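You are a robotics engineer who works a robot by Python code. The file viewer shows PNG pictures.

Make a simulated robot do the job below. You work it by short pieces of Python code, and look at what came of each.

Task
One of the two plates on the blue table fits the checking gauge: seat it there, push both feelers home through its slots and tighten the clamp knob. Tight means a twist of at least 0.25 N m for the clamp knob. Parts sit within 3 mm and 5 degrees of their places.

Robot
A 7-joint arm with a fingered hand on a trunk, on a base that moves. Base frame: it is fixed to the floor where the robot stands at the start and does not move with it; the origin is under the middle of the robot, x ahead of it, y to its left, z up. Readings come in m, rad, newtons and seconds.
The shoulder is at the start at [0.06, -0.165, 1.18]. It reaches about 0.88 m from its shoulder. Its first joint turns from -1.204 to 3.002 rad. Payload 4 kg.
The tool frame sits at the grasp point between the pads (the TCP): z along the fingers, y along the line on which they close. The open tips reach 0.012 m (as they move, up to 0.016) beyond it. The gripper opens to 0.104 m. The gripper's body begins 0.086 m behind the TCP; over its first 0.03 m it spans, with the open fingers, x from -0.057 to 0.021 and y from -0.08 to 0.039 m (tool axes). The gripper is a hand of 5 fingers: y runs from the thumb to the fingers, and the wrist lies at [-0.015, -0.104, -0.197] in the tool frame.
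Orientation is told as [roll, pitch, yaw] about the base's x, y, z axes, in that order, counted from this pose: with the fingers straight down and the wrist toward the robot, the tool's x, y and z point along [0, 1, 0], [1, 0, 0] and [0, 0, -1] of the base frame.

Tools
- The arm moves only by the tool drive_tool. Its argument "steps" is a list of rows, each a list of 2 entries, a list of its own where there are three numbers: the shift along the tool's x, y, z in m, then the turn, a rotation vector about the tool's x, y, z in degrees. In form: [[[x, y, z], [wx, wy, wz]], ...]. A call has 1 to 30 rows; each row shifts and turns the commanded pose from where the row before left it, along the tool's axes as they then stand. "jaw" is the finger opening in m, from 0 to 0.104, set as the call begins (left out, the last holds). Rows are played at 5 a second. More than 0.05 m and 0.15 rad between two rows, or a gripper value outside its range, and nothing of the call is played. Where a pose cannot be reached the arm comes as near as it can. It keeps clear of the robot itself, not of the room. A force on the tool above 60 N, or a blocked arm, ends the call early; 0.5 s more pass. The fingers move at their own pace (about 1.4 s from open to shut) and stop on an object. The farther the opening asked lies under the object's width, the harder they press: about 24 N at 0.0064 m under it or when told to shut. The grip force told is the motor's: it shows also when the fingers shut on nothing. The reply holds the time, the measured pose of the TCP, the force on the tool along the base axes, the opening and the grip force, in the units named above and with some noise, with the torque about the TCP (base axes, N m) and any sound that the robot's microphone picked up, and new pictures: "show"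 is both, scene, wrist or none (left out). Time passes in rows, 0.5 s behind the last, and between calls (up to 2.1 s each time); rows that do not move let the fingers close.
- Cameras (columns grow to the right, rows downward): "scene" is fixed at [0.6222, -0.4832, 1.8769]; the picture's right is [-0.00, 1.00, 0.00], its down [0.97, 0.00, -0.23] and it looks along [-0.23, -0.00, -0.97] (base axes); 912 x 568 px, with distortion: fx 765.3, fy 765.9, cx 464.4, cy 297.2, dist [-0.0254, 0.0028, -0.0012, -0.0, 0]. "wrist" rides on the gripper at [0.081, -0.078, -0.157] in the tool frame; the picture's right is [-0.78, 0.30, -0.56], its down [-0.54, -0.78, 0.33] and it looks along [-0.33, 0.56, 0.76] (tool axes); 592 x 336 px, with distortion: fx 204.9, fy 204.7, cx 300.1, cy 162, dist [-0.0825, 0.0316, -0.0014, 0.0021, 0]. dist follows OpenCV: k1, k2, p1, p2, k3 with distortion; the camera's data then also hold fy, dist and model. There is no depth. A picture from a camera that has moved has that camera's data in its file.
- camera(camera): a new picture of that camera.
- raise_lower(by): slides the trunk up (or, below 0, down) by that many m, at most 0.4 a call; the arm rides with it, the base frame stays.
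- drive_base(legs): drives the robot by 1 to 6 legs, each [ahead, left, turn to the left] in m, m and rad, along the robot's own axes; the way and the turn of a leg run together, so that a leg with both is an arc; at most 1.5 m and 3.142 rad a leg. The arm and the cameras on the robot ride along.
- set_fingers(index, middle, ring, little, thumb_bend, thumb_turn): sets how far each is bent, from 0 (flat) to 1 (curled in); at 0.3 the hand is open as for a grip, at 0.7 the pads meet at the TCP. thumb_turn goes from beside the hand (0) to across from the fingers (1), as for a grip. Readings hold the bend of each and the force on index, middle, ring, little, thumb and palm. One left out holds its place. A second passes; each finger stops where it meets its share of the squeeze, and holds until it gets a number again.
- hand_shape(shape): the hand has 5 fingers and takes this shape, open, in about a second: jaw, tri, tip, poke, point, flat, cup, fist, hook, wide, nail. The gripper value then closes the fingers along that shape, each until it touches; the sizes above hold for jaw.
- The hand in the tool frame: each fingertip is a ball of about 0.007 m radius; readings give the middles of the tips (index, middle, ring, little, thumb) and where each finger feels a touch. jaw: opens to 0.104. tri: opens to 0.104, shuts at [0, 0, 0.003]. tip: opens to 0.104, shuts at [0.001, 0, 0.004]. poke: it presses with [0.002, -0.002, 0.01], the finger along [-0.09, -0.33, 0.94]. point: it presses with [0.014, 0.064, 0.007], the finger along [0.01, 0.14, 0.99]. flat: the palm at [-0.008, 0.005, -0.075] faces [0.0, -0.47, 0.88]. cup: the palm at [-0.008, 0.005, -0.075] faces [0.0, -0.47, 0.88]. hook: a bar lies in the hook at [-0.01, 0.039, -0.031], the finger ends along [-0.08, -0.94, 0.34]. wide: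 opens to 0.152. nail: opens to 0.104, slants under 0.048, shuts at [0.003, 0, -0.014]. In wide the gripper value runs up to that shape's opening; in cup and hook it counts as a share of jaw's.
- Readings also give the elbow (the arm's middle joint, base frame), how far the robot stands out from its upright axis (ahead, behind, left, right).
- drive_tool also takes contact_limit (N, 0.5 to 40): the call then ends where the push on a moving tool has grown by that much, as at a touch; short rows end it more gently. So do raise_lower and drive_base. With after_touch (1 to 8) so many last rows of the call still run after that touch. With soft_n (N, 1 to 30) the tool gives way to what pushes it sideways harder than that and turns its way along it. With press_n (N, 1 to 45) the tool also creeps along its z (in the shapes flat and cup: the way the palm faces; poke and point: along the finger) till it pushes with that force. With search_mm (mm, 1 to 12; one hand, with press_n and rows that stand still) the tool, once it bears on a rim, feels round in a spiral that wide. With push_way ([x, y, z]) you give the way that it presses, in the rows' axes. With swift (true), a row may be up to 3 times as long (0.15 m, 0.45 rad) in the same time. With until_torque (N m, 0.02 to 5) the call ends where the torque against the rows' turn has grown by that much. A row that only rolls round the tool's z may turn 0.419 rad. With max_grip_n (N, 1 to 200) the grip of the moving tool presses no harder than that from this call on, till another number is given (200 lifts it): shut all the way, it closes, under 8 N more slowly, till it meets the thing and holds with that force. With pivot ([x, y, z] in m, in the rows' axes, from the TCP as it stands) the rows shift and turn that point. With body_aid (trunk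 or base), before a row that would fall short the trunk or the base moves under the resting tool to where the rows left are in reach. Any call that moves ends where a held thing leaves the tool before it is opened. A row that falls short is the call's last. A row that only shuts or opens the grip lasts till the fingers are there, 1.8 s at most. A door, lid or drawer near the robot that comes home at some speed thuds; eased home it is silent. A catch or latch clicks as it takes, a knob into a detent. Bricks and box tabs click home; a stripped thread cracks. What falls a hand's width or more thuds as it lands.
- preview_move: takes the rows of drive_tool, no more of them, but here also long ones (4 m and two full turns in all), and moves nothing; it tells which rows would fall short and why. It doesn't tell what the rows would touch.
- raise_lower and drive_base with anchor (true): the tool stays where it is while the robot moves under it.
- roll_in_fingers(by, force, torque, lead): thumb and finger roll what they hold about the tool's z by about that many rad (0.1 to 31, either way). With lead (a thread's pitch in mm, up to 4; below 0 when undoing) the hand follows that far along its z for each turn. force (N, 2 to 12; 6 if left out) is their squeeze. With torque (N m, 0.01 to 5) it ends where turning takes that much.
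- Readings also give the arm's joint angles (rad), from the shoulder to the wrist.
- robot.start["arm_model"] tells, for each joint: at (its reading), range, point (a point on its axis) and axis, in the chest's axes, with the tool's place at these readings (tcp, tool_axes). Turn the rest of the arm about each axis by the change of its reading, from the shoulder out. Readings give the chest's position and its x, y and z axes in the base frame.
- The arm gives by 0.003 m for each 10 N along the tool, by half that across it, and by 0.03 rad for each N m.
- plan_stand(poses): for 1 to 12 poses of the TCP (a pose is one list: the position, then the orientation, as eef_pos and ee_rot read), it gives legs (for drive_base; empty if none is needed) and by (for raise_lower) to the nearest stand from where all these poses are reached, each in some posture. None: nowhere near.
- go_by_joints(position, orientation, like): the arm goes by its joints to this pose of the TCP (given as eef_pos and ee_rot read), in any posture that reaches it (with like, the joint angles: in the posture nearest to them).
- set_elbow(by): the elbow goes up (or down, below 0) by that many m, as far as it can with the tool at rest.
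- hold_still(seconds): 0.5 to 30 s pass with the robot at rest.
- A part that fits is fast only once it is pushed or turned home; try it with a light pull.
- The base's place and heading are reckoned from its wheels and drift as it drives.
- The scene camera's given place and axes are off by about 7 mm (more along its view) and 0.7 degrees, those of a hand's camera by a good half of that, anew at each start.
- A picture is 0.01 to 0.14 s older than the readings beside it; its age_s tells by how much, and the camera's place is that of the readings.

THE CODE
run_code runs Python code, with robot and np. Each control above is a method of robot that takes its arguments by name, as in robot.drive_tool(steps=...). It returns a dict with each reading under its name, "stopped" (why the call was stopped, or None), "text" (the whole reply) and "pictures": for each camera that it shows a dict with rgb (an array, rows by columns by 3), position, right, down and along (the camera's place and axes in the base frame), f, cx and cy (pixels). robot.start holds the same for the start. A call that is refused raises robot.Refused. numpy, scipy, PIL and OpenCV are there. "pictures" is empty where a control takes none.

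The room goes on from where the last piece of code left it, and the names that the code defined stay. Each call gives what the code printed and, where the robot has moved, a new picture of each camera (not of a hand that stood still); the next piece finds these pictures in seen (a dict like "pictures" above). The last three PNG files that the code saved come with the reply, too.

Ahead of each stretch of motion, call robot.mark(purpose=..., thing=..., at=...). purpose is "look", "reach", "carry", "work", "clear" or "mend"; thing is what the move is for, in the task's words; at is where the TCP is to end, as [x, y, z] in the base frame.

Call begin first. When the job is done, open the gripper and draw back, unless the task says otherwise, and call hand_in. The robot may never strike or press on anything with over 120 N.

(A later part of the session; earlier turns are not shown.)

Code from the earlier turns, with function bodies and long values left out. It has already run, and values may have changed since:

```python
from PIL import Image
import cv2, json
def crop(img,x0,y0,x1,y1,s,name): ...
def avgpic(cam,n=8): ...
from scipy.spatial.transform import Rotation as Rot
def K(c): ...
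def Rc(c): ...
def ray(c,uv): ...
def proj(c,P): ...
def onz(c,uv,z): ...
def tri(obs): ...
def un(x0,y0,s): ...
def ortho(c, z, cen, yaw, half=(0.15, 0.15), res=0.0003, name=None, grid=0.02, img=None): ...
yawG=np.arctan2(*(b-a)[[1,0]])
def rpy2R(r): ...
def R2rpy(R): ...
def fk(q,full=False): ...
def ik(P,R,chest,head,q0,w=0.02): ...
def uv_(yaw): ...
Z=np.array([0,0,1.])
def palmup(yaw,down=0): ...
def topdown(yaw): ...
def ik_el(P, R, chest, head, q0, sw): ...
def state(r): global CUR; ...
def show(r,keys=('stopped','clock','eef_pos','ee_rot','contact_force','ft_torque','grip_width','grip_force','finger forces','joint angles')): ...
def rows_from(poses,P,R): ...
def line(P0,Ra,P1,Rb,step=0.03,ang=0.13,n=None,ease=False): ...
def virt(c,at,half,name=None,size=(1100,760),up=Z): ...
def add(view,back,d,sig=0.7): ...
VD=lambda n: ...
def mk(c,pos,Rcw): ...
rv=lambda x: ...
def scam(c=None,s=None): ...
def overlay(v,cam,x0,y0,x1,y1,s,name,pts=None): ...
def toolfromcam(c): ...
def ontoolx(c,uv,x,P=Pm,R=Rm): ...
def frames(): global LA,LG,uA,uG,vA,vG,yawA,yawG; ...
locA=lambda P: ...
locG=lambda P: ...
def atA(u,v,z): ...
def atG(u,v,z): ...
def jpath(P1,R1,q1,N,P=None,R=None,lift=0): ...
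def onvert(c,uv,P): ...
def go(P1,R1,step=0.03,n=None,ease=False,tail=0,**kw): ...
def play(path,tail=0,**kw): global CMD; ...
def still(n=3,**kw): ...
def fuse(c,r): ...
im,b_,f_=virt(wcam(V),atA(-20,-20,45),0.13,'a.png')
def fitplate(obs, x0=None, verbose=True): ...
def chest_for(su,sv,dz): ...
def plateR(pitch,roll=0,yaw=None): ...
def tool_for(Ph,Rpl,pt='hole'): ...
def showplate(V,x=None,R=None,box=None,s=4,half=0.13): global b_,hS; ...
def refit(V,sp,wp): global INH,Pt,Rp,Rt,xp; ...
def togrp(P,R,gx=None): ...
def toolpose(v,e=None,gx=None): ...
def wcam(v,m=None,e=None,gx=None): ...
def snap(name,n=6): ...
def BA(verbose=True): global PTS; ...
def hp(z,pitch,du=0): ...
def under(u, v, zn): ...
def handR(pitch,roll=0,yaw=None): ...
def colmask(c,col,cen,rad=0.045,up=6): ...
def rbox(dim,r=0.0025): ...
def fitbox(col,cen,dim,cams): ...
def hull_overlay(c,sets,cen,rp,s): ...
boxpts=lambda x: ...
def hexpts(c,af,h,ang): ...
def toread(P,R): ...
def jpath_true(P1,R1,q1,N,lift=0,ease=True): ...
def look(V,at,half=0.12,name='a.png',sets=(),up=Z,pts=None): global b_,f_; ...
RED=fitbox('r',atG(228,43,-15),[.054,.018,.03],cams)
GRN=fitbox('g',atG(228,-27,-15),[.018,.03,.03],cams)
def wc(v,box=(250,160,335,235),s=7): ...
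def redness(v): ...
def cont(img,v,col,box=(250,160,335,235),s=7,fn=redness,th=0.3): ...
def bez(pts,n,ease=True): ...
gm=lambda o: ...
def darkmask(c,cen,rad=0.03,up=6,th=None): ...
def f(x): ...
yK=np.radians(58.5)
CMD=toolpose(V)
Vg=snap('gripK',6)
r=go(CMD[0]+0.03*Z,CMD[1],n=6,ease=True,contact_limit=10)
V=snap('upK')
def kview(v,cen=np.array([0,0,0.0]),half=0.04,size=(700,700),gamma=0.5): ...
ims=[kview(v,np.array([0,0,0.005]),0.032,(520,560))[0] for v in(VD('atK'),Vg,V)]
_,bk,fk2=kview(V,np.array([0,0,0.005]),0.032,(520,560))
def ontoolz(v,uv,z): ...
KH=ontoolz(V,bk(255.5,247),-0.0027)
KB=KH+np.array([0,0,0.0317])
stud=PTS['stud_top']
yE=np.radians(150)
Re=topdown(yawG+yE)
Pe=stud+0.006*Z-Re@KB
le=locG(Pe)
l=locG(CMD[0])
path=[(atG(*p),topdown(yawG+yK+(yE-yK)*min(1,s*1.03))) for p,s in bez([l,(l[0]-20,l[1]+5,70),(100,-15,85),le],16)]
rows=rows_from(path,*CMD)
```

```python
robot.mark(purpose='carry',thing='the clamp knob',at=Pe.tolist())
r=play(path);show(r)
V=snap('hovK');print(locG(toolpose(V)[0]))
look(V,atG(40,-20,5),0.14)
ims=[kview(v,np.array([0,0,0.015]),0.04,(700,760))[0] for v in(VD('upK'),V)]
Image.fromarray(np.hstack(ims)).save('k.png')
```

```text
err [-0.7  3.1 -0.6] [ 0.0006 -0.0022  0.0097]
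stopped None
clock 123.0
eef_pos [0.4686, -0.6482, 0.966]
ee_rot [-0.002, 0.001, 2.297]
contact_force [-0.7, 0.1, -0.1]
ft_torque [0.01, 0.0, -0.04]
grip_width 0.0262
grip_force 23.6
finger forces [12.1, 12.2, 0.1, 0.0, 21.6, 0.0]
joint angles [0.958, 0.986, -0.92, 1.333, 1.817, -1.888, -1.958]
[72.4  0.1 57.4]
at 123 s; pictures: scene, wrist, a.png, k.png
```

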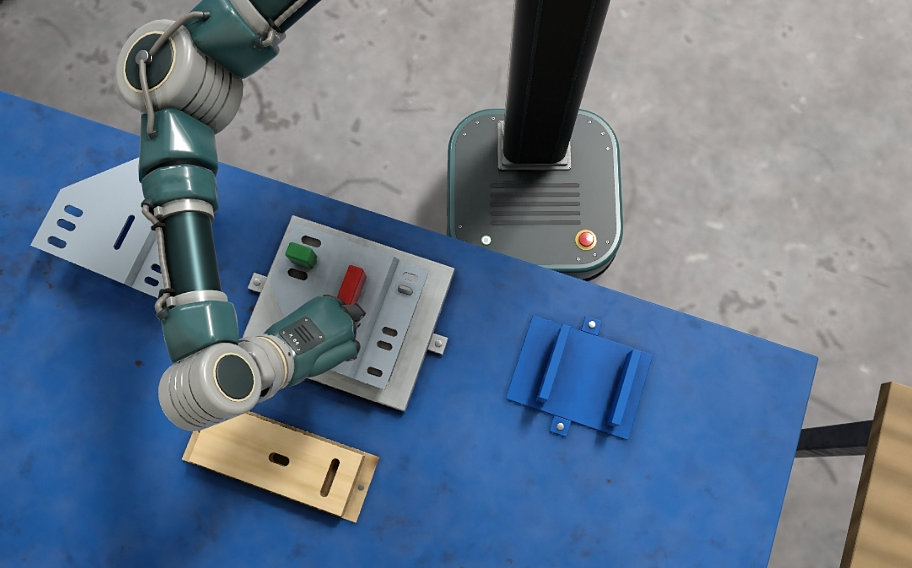

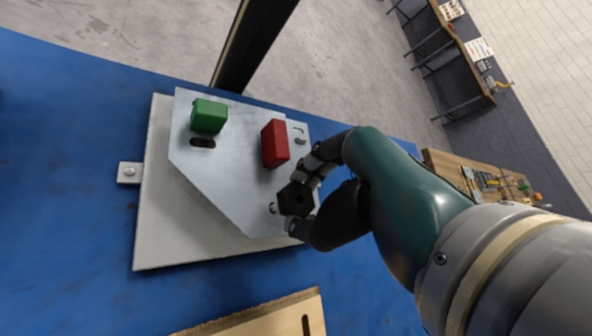

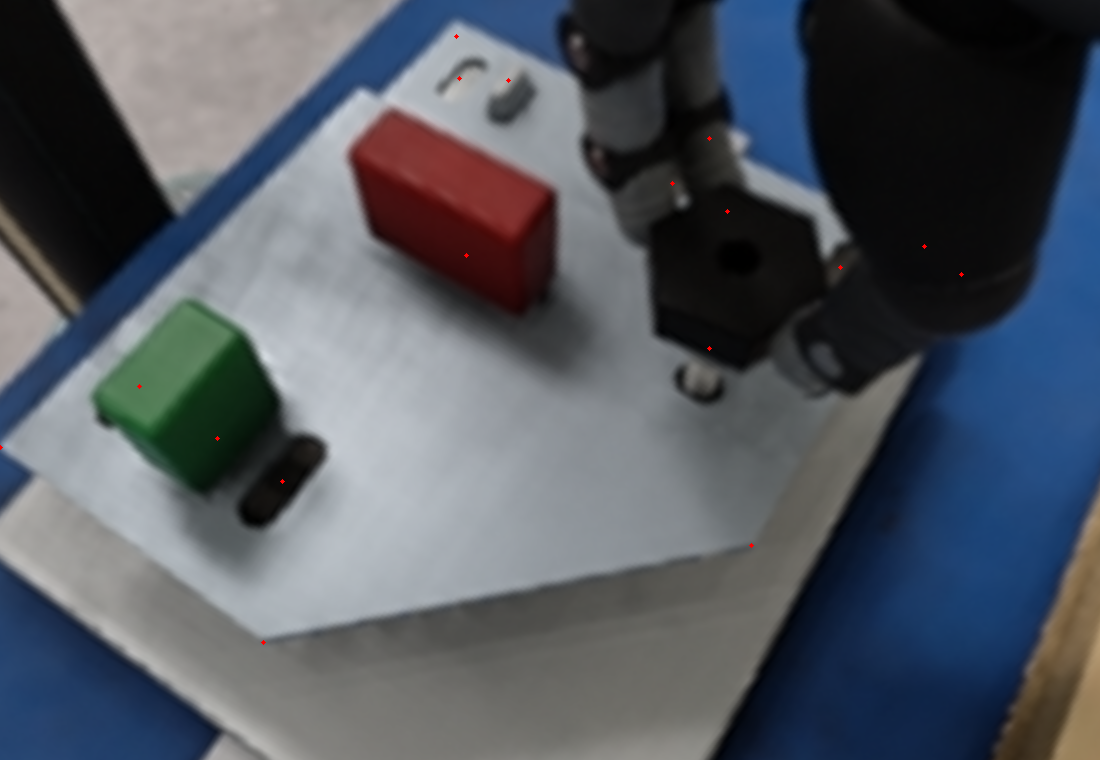

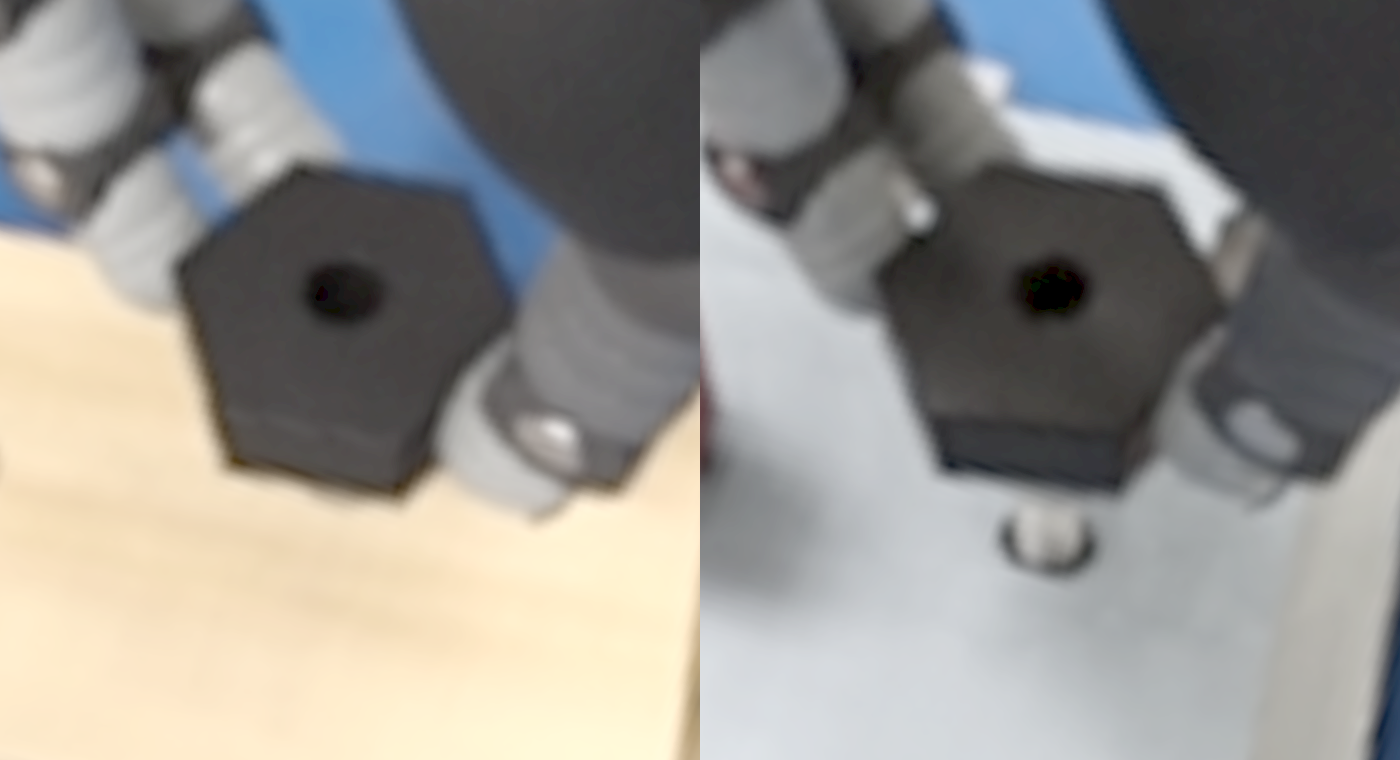

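```python
add('hovK',b_,dict(P_s3=(283,481),P_l=(261,641),P_bl=(753,544),P_f1=(462,80),pin_top=(509,79),P_tl=(0,448)),0.6)
look(V,atG(70,-90,-30),0.12,name='b.png');bK2=b_
im,bk,fk2=kview(V,np.array([0,0,0.015]),0.04,(700,760))
```

```text
at 123 s; pictures: b.png
```

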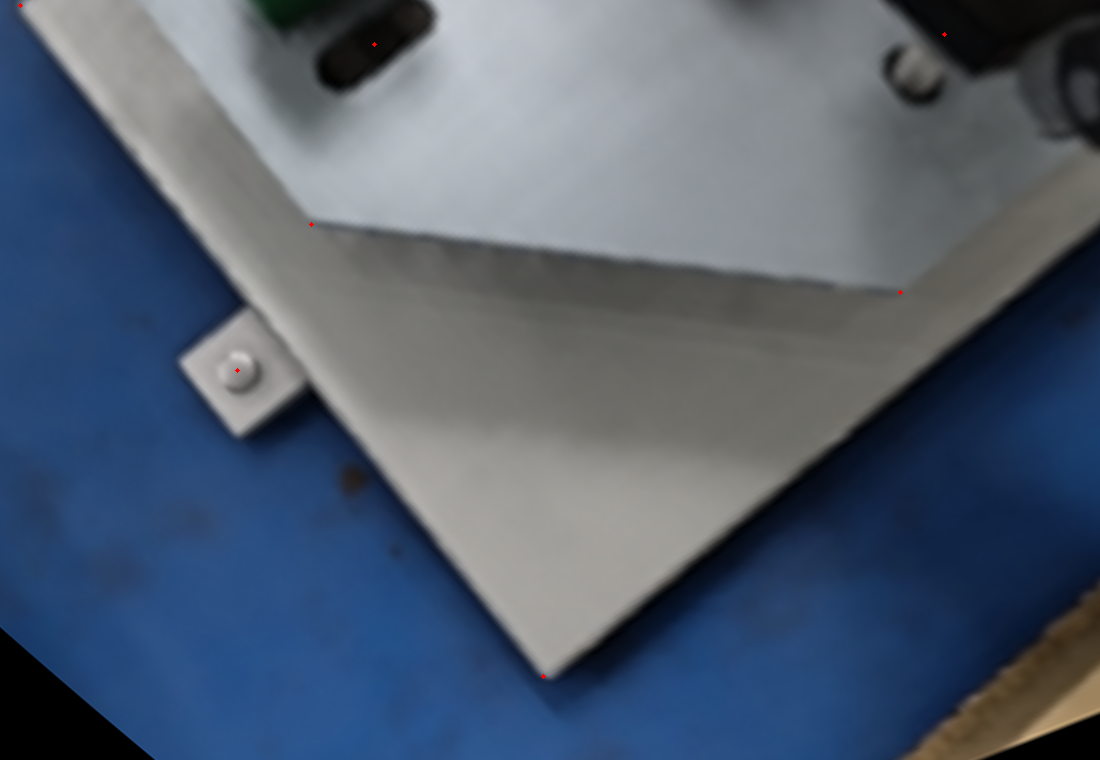

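```python
add('hovK',bK2,dict(G_fr=(546,681),G_boltR=(238,370),G_nr=(18,6)),0.6)
pk=bk(352,287);BA();P,R=toolpose(V);stud=PTS['stud_top']
KH=ontoolz(V,pk,-0.0027);print('hole in tool',KH,'in gauge',locG(P+R@KH),'boss',locG(P+R@(KH+[0,0,.0317])),'stud',locG(stud),'tool',locG(P),Rot.from_matrix(R@Re.T).as_rotvec())
cams=[scam(VD('upK')['S']),wcam(V)]
fr=fitbox('r',atG(0,0,22),[.054,.019,.034],cams+[wcam(VD('hovG')),wcam(VD('inG'))]);fg=fitbox('g',atG(-20,-78,22),[.019,.03,.034],cams)
print('in tray: red top',locG(RED[:3])[2]+RED[5]*500,'bottom',locG(RED[:3])[2]-RED[5]*500,' now red top',locG(fr[:3])[2]+fr[5]*500,locG(fr[:3])[2]-fr[5]*500)
print('in tray: green top',locG(GRN[:3])[2]+GRN[5]*500,'bottom',locG(GRN[:3])[2]-GRN[5]*500,' now green top',locG(fg[:3])[2]+fg[5]*500,locG(fg[:3])[2]-fg[5]*500)
homeR=np.r_[atG(0,0.1,4.8+17.7),.053,.020,.0355,yawG];homeG=np.r_[atG(-20.4,-78,4.8+17.7),.020,.030,.0355,yawG]
look(V,atG(-10,-40,20),0.085,sets=[boxpts(homeR),boxpts(homeG)])
im,bk,fk2=kview(V,np.array([0,0,0.015]),0.04,(700,760))
for zz in(0,-0.005,-0.010,-0.0171): cv2.circle(im,tuple(int(q) for q in fk2(R.T@(stud+zz*Z-P))[0]),2,(255,0,0),-1)
ang=np.linspace(0,6.28,40)
for zz,rad in((0.0317,0.008),(0,0.004)): cv2.polylines(im,[fk2(KH+np.c_[rad*np.cos(ang),rad*np.sin(ang),ang*0+zz]).astype(np.int32)],True,(0,255,0),1)
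Image.fromarray(im).save('k.png')
```

```text
cost 83.99275730100058 487
s [-0.0023  0.0055  0.0014 -0.0084 -0.0123 -0.0072]
m [ 0.005  -0.004  -0.0062 -0.007  -0.0093  0.0087] [0.0004 0.0004 0.0004 0.0014 0.0013 0.0013]
g [-0.     -0.0042  0.0001  0.0001 -0.     -0.0002] [0.0007 0.0007 0.0004 0.0009 0.0009 0.0021]
hovK [-0.0001 -0.     -0.0002  0.0003  0.0001 -0.    ]
[('b2_nl', 'mid', [0.0, -1.1]), ('B1_nl', 'over', [0.3, 1.1]), ('T_nl', 'rest', [-0.2, 1.1]), ('B1_nl', 'slide2', [-1.1, 0.4]), ('handS', 'mid', [1.4, -0.4]), ('handS', 'start', [-1.1, -0.3])]
LG [ 0.4003 -0.6288  0.9097] -18.896606147407848
hole in tool [-0.0001 -0.0001 -0.0027] in gauge [72.5  0.  59.9] boss [72.5  0.1 28.2] stud [72.3  0.3 21.9] tool [72.3 -0.  57.2] [ 0.0021 -0.002   0.0091]
r [-1.3 -1.  23.9] dim [50.3481 18.4806 34.2559] yaw -0.027737471264495415 [-0.0247 -0.1863] rms 0.5663354271125327
g [-21.2 -77.   23.8] dim [18.8244 30.5224 34.2013] yaw 0.5763086635697839 [ 0.3008 -0.059 ] rms 0.39100684107052286
in tray: red top 4.067355539288982 bottom -29.067355539288982  now red top 41.027946275496106 6.772053724503888
in tray: green top 4.047200628611513 bottom -28.44720062861151  now green top 40.90063414846 6.699365851539998
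at 123 s; pictures: a.png, k.png
```

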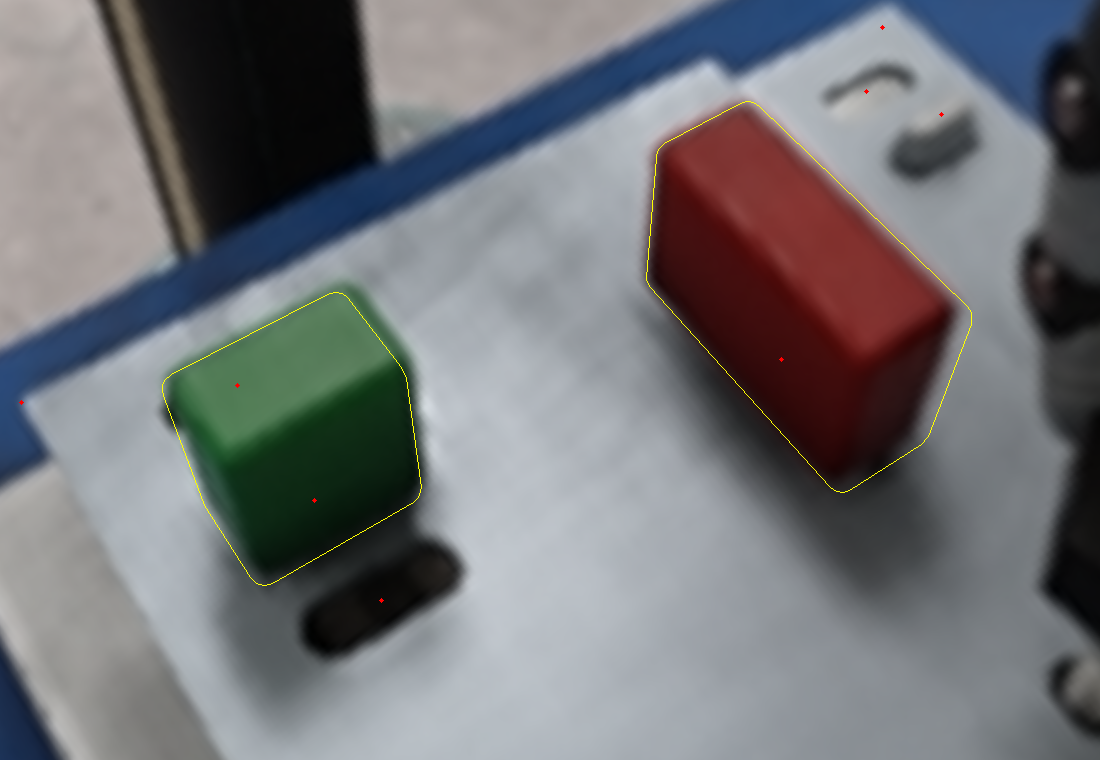

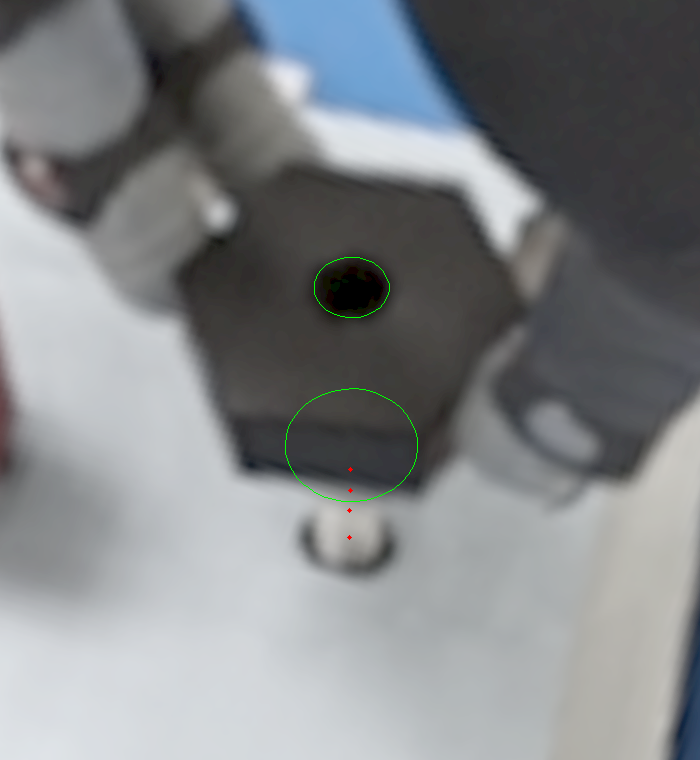

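```python
CMD=(P,R);Re=topdown(yawG+np.radians(150.4));pe=locG(stud-Re@(KH*[1,1,0]));print(pe)
path=[(atG(pe[0],pe[1],z),Re) for z in(56,54.3,52.8,51.5,50.3,49.1,47.9,46.7,45.5,44,42.5,41,39.5,38,36.5,35,33.5)]
robot.mark(purpose='carry',thing='the clamp knob',at=atG(pe[0],pe[1],48).tolist())
r=play(path,contact_limit=4);print(r['text'])
V=snap('onK');P,R=toolpose(V);print(locG(P))
ims=[kview(v,np.array([0,0,0.015]),0.04,(700,760))[0] for v in(VD('hovK'),V)]
Image.fromarray(np.hstack(ims)).save('k.png')
```

```text
[72.2  0.2 21.9]
err [0.8 7.1 4.3] [ 0.0019 -0.0037  0.0018]
clock: 126.8
eef_pos: [0.4695, -0.6449, 0.9475]
ee_rot: [-0.004, 0.001, 2.297]
contact_force: [2.6, 3.3, -0.2]
ft_torque: [0.01, -0.03, 0.03]
grip_width: 0.0274
grip_force: 23.7
shape: tri
bend: [0.59, 0.6, 1.0, 1.0, 0.58, 1.0]
finger forces: [13.6, 11.9, 0.0, 0.0, 22.9, 0.0]
fingertips: [[0.0092, 0.0214, 0.0046], [-0.0084, 0.0196, 0.0035], [-0.0249, -0.0035, -0.065], [-0.0367, -0.0051, -0.0709], [-0.0005, -0.0235, 0.0027]]
touch: [[0.0081, 0.017, 0.0033], [-0.0064, 0.0167, 0.0039], -, -, [0.0005, -0.0192, 0.0033]]
joint angles: [0.929, 0.976, -0.923, 1.318, 1.799, -1.859, -1.984]
elbow: [0.2293, -0.766, 1.1558]
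joints allow a turn about the tool's z of: [4.538, -1.222]
trunk travel left (down, up): [-0.761, 0.149]
robot x, y, heading: [-0.0018, -0.322, 0.0]
stands out: [0.605, 0.24, 0.24, 0.515]
chest position: [0.0036, -0.3311, 1.2672]
chest axes: [[1.0, -0.0013, -0.0029], [0.0013, 1.0, 0.003], [0.0029, -0.003, 1.0]]
stopped in row 17: the force on the tool changed by as much as was asked; the commanded pose now lies on the row's line, as far along as the tool got
[72.9  2.6 38.4]
at 127 s; pictures: scene, wrist, k.png
```

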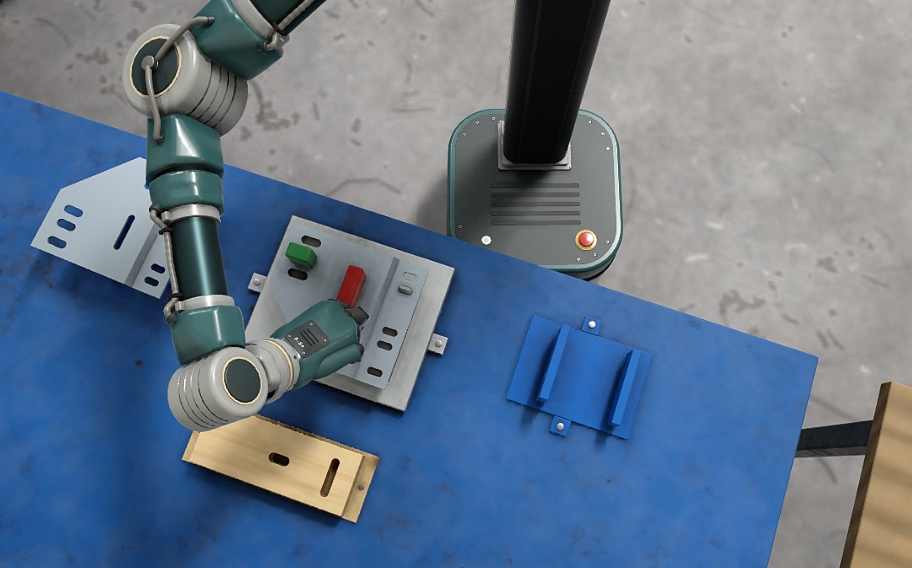

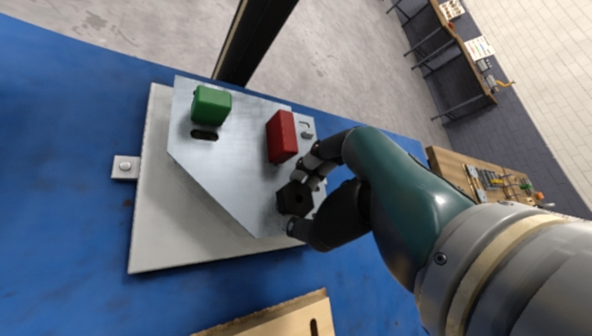

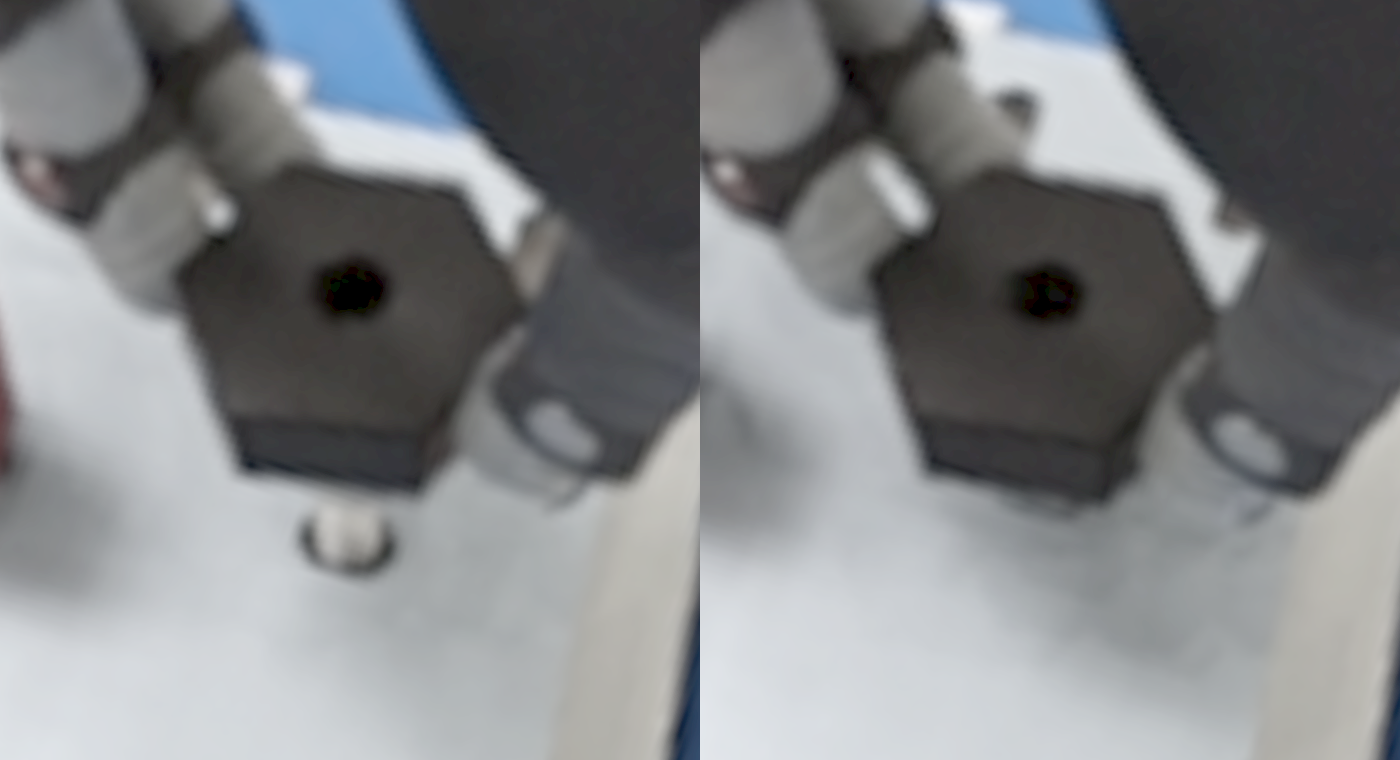

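```python
look(V,atG(40,-60,0),0.15,pts=[PTS['stud_top']+0.0185*Z])
```

```text
at 127 s; pictures: a.png
```

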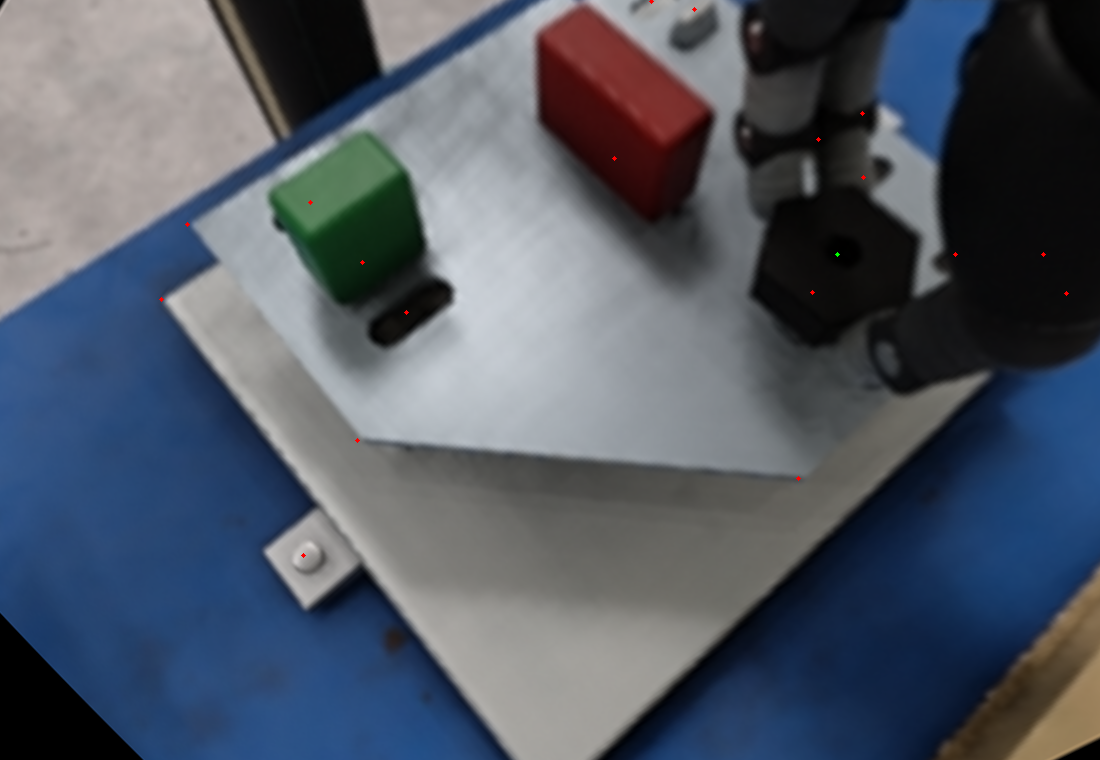

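```python
add('onK',b_,dict(P_s3=(411,312),P_l=(362,438),P_bl=(803,477),G_boltR=(307,555),G_nr=(163,299),P_tl=(190,223),pin_top=(698,9)),0.6)
pk=b_(843,252);BA(False);P,R=toolpose(V);stud=PTS['stud_top']
def knobtop(v,uv):
    c=wcam(v);o=np.array(c['position']);d=ray(c,uv);s=(stud-o)[:2]@d[:2]/(d[:2]@d[:2]);return o+d*s
print('tool',locG(P),Rot.from_matrix(R@Re.T).as_rotvec(),'knob top',locG(knobtop(V,pk)),'stud',locG(stud),'in tool',R.T@(knobtop(V,pk)-P))
```

```text
tool [72.6  1.8 38.3] [ 0.0024 -0.0035  0.0015] knob top [72.6  0.4 41.4] stud [72.3  0.3 22. ] in tool [ 0.0013 -0.0007 -0.0031]
at 127 s; pictures: none, as the robot has not moved
```

```python
robot.mark(purpose='work',thing='the clamp knob',at=atG(72.3,0.3,37).tolist())
rows=[[[0,0,0],[0,0,a]] for a in(5,10,14,16,16,16,16,14,9,4)]
r=robot.drive_tool(steps=rows,press_n=3,until_torque=0.3);state(r);CMD=None;print(r['text'])
V=snap('turn1');P,R=toolpose(V);print(locG(P),np.degrees(np.arctan2(R[1,1],R[0,1])-yawG))
look(V,atG(50,-10,10),0.13,pts=[PTS['stud_top']+0.0194*Z])
```

```text
clock: 129.2
eef_pos: [0.4682, -0.6491, 0.9463]
ee_rot: [0.0, 0.0, 0.2]
contact_force: [0.4, -2.2, 3.0]
ft_torque: [-0.02, 0.02, 0.04]
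grip_width: 0.0271
grip_force: 24.2
shape: tri
bend: [0.59, 0.6, 1.0, 1.0, 0.58, 1.0]
finger forces: [14.3, 10.1, 0.0, 0.0, 22.6, 0.0]
fingertips: [[0.0076, 0.022, 0.0041], [-0.0084, 0.0196, 0.0035], [-0.0249, -0.0035, -0.065], [-0.0367, -0.0051, -0.0709], [-0.0007, -0.0232, 0.0034]]
touch: [[0.008, 0.0176, 0.0043], [-0.0069, 0.0166, 0.0045], -, -, [0.0013, -0.0197, 0.0033]]
joint angles: [0.485, 1.457, -0.81, 2.039, 1.004, -0.745, 0.536]
elbow: [0.0959, -0.8286, 1.2271]
joints allow a turn about the tool's z of: [2.443, -3.316]
trunk travel left (down, up): [-0.761, 0.149]
robot x, y, heading: [-0.0018, -0.322, 0.0]
stands out: [0.531, 0.24, 0.24, 0.576]
chest position: [0.0003, -0.3327, 1.2662]
chest axes: [[1.0, -0.002, -0.0014], [0.002, 1.0, 0.0041], [0.0013, -0.0041, 1.0]]
[73.3 -0.2 37.7] 30.316137184359608
at 129 s; pictures: scene, wrist, a.png
```

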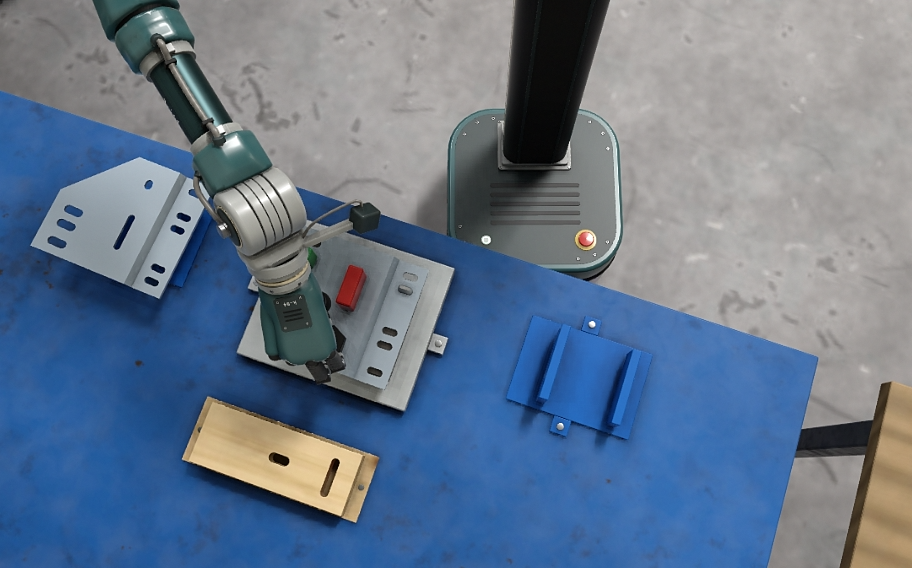

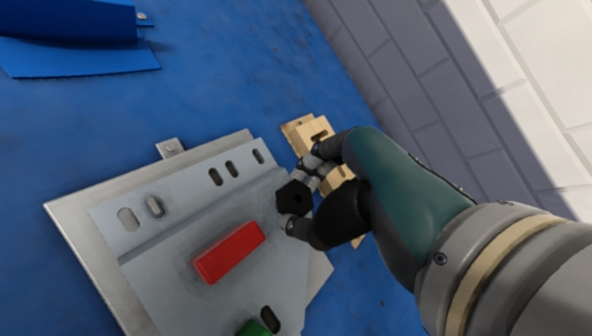

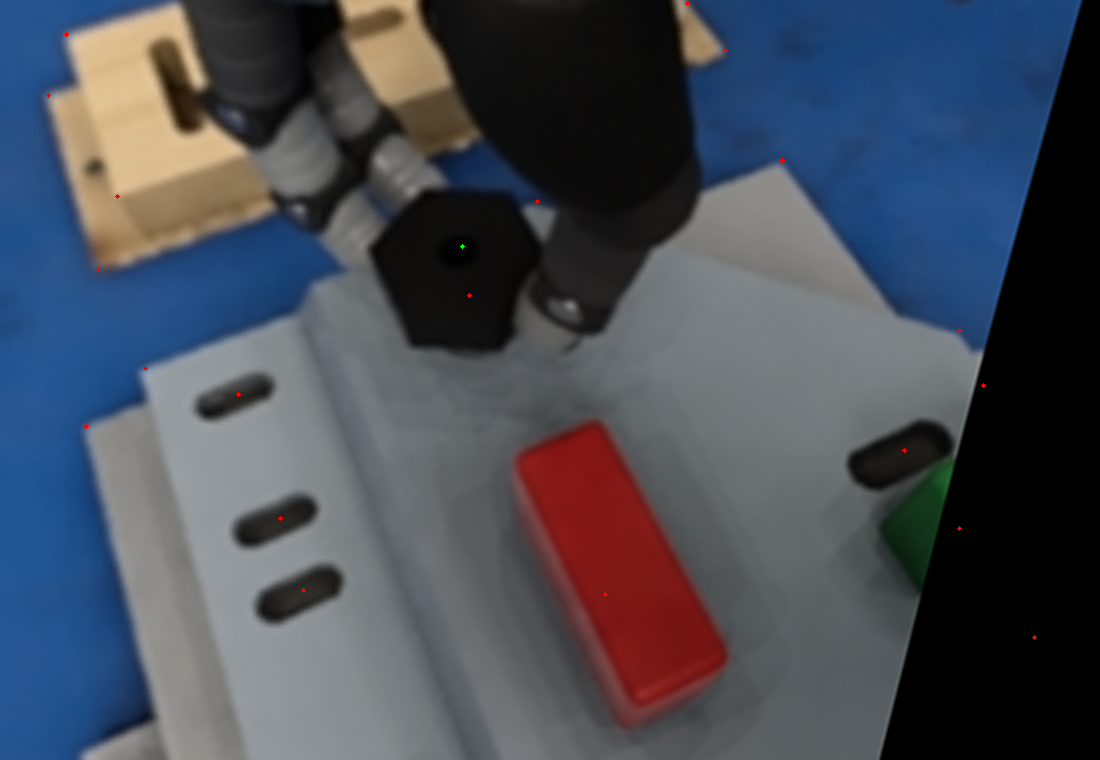

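```python
add('turn1',b_,dict(P_f5=(234,396),P_f4=(275,521),P_f3=(299,593),P_br=(141,372),G_fl=(84,429),G_fr=(779,161),P_s3=(900,455),P_l=(957,334),T_fl=(64,34),T_bfl=(46,96)),0.6)
pk=b_(458,250);BA(False);P,R=toolpose(V);stud=PTS['stud_top'];print('tool',locG(P),'knob top',locG(knobtop(V,pk)))
r=robot.hand_shape(shape='tip');state(r);print(r['fingertips'],r['contact_force'])
CMD=(P-0.0009*Z,R)  # the light push has gone
Rk=topdown(yawG+np.radians(90));ls=locG(stud);zt=locG(knobtop(V,pk))[2]-3.0
r=go(atG(ls[0],ls[1],zt),Rk,n=8,jaw=0.05);show(r);print(r['fingertips'])
V=snap('tip0');P,R=toolpose(V);print(locG(P))
look(V,atG(60,0,10),0.12,pts=[stud+0.019*Z])
```

```text
tool [73.5 -1.1 37.8] knob top [72.4  0.4 40.9]
[[0.0004, 0.0556, 0.0032], [-0.0096, -0.0039, -0.0452], [-0.0244, -0.0068, -0.0569], [-0.0367, -0.0082, -0.0661], [-0.0005, -0.0584, 0.0016]] [-0.5, -0.2, 0.3]
err [ 0.8  4.9 -1.6] [ 0.0006 -0.0013 -0.0052]
stopped None
clock 132.9
eef_pos [0.4696, -0.6471, 0.946]
ee_rot [-0.001, -0.001, 1.236]
contact_force [0.2, 0.2, 0.0]
ft_torque [-0.01, 0.01, -0.02]
grip_width 0.0485
grip_force 0.0
finger forces [0.0, 0.0, 0.0, 0.0, 0.1, 0.0]
joint angles [0.602, 1.272, -0.744, 1.648, 1.888, -1.134, -1.119]
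[[-0.0004, 0.0324, 0.0042], [-0.0092, -0.004, -0.0478], [-0.0247, -0.0065, -0.056], [-0.0355, -0.0078, -0.0624], [-0.0003, -0.0338, 0.0028]]
[72.4  0.8 36.7]
at 133 s; pictures: scene, wrist, a.png
```

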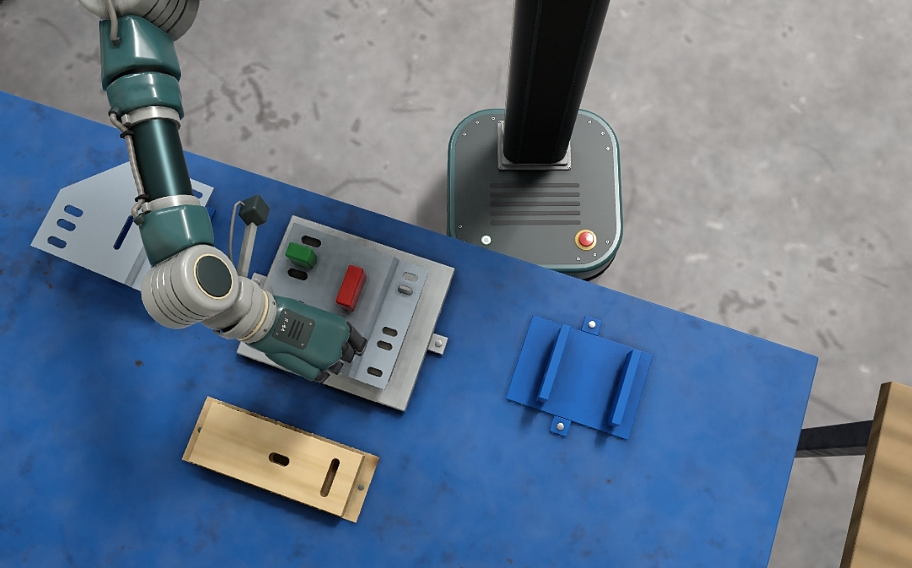

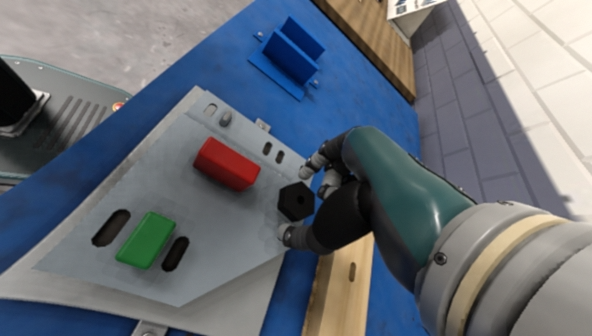

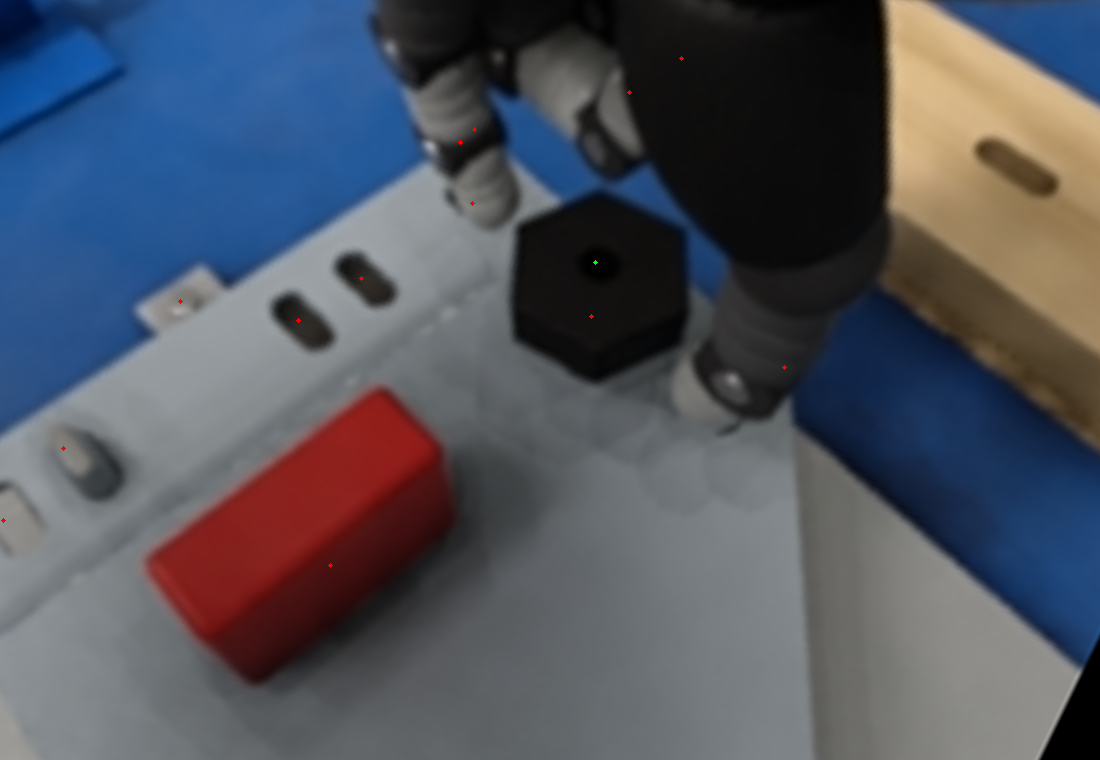

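```python
def kz(v):
    # knob top height from its hole in the wrist picture
    c=wcam(v);cen=stud+0.017*Z;im,b,f=virt(c,cen,0.02,None,size=(400,400));g_=cv2.GaussianBlur(im.astype(np.float32).mean(2),(0,0),8)
    sub=g_[110:290,110:290];y,x=np.unravel_index(np.argmin(sub),sub.shape);th=(sub.min()+np.median(sub))/2
    n,lab=cv2.connectedComponents((sub<th).astype(np.uint8));ys,xs_=np.nonzero(lab==lab[y,x])
    return locG(knobtop(v,b(xs_.mean()+110,ys.mean()+110)))
print(kz(V),kz(VD('turn1')),kz(VD('onK')))
robot.mark(purpose='work',thing='the clamp knob',at=atG(72.3,0.3,35).tolist())
r=robot.roll_in_fingers(by=6.28,force=8,torque=0.33,lead=1.25);state(r);CMD=None;print(r['text'])
V=snap('roll1');P,R=toolpose(V);print(locG(P),kz(V))
look(V,atG(60,0,10),0.12,pts=[stud+0.019*Z])
```

```text
[72.8 -0.2 40.6] [72.4  0.3 40.4] [72.2  0.3 41.4]
clock: 158.0
eef_pos: [0.4677, -0.6457, 0.9434]
ee_rot: [-0.001, -0.001, 1.236]
contact_force: [0.0, -0.1, 0.1]
mean force: [-0.24, 0.27, -0.08]
ft_torque: [0.01, -0.01, 0.01]
grip_width: 0.0368
grip_force: 0.0
shape: tip
bend: [0.54, 0.96, 0.97, 0.98, 0.58, 1.0]
finger forces: [0.1, 0.0, 0.1, 0.1, 0.0, 0.1]
fingertips: [[0.0078, 0.0269, 0.0038], [-0.0093, -0.0023, -0.0506], [-0.0253, -0.0062, -0.059], [-0.0368, -0.0069, -0.0652], [-0.009, -0.0285, 0.0041]]
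joint angles: [0.599, 1.272, -0.744, 1.648, 1.888, -1.131, -1.121]
elbow: [0.1342, -0.8159, 1.1805]
trunk travel left (down, up): [-0.761, 0.149]
robot x, y, heading: [-0.0018, -0.322, 0.0]
stands out: [0.536, 0.24, 0.24, 0.558]
chest position: [0.002, -0.3318, 1.267]
chest axes: [[1.0, -0.0016, -0.0017], [0.0017, 1.0, 0.0039], [0.0017, -0.0039, 1.0]]
fingers rolled: 6.318
strokes: 11
[71.1  1.7 35. ] [71.7  1.  38.3]
at 158 s; pictures: scene, wrist, a.png
```

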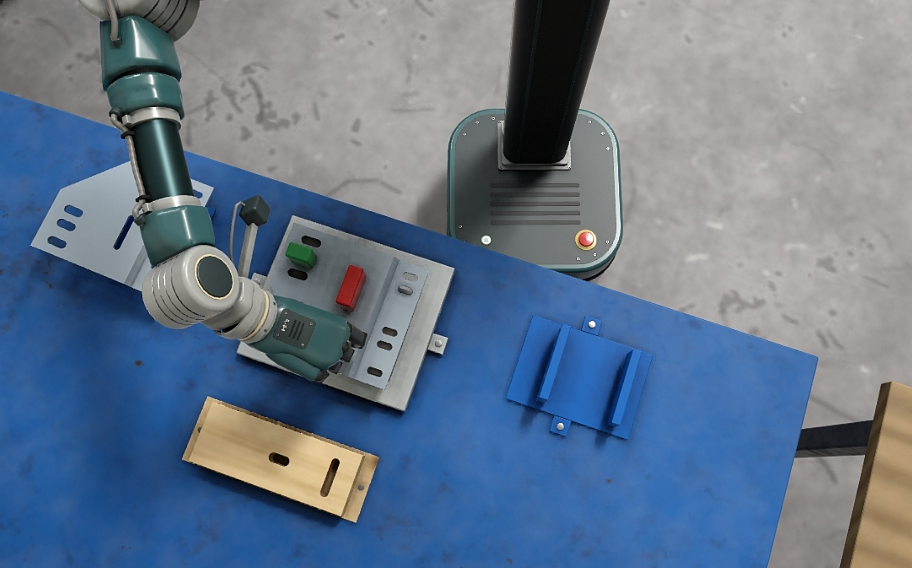

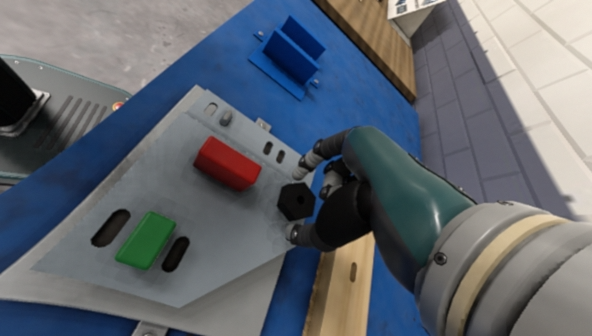

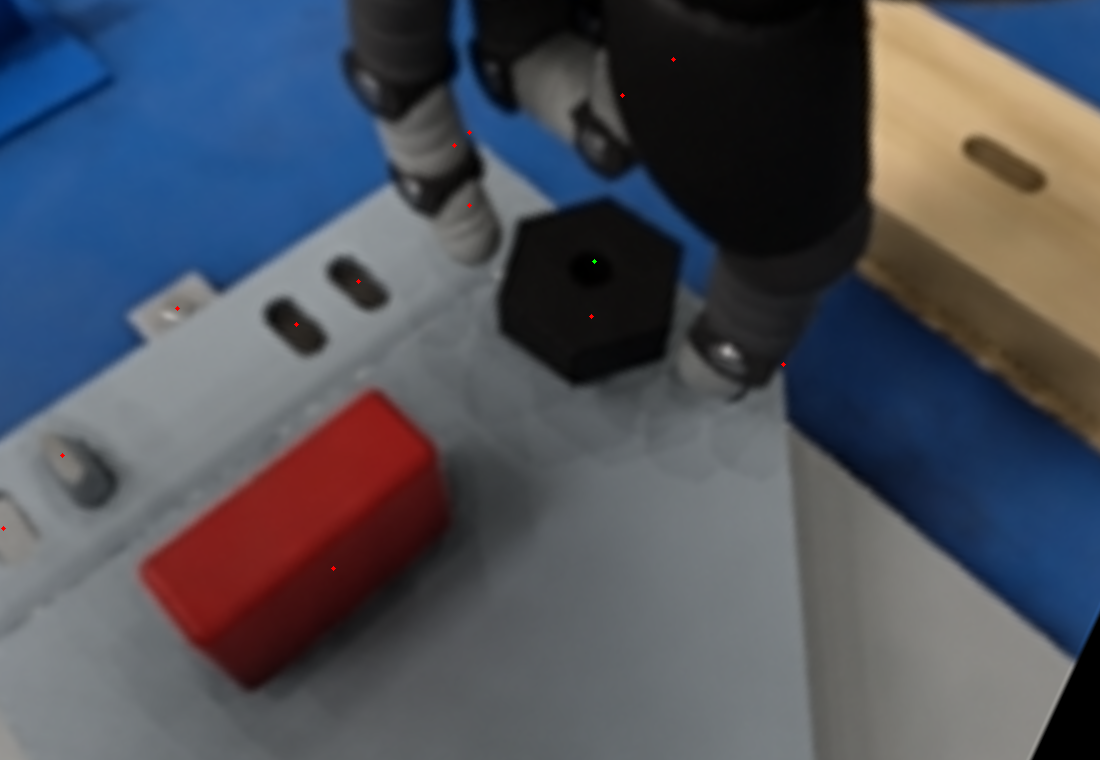

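```python
r=robot.roll_in_fingers(by=17,force=8,torque=0.35,lead=1.25);state(r);print(r['text'])
V=snap('roll2');P,R=toolpose(V);print(locG(P),kz(V))
look(V,atG(60,0,10),0.12,pts=[stud+0.019*Z,stud+0.0145*Z])
```

```text
clock: 239.5
eef_pos: [0.4884, -0.6484, 0.9412]
ee_rot: [0.009, 0.001, -1.219]
contact_force: [-0.8, -0.3, -0.5]
mean force: [1.67, 0.25, 0.2]
ft_torque: [0.0, 0.02, -0.04]
grip_width: 0.0661
grip_force: 0.0
shape: tip
bend: [0.44, 0.93, 0.95, 0.96, 0.44, 1.0]
finger forces: [0.0, 0.1, 0.0, 0.1, 0.1, 0.1]
fingertips: [[0.0002, 0.04, 0.0041], [-0.009, -0.0045, -0.0466], [-0.0248, -0.0066, -0.0547], [-0.0358, -0.0079, -0.0617], [0.0006, -0.0411, 0.0033]]
joint angles: [0.449, 0.799, -0.506, 1.962, 0.264, -1.99, 1.632]
elbow: [0.1796, -0.7287, 1.0578]
trunk travel left (down, up): [-0.761, 0.149]
robot x, y, heading: [-0.0018, -0.322, 0.0]
stands out: [0.524, 0.24, 0.24, 0.487]
chest position: [0.0028, -0.3307, 1.2668]
chest axes: [[1.0, -0.0015, -0.0019], [0.0015, 1.0, 0.0031], [0.0019, -0.0031, 1.0]]
fingers rolled: 16.441
strokes: 24
[91.5  6.2 31.8] [72.2  0.4 35.1]
at 240 s; pictures: scene, wrist, a.png
```

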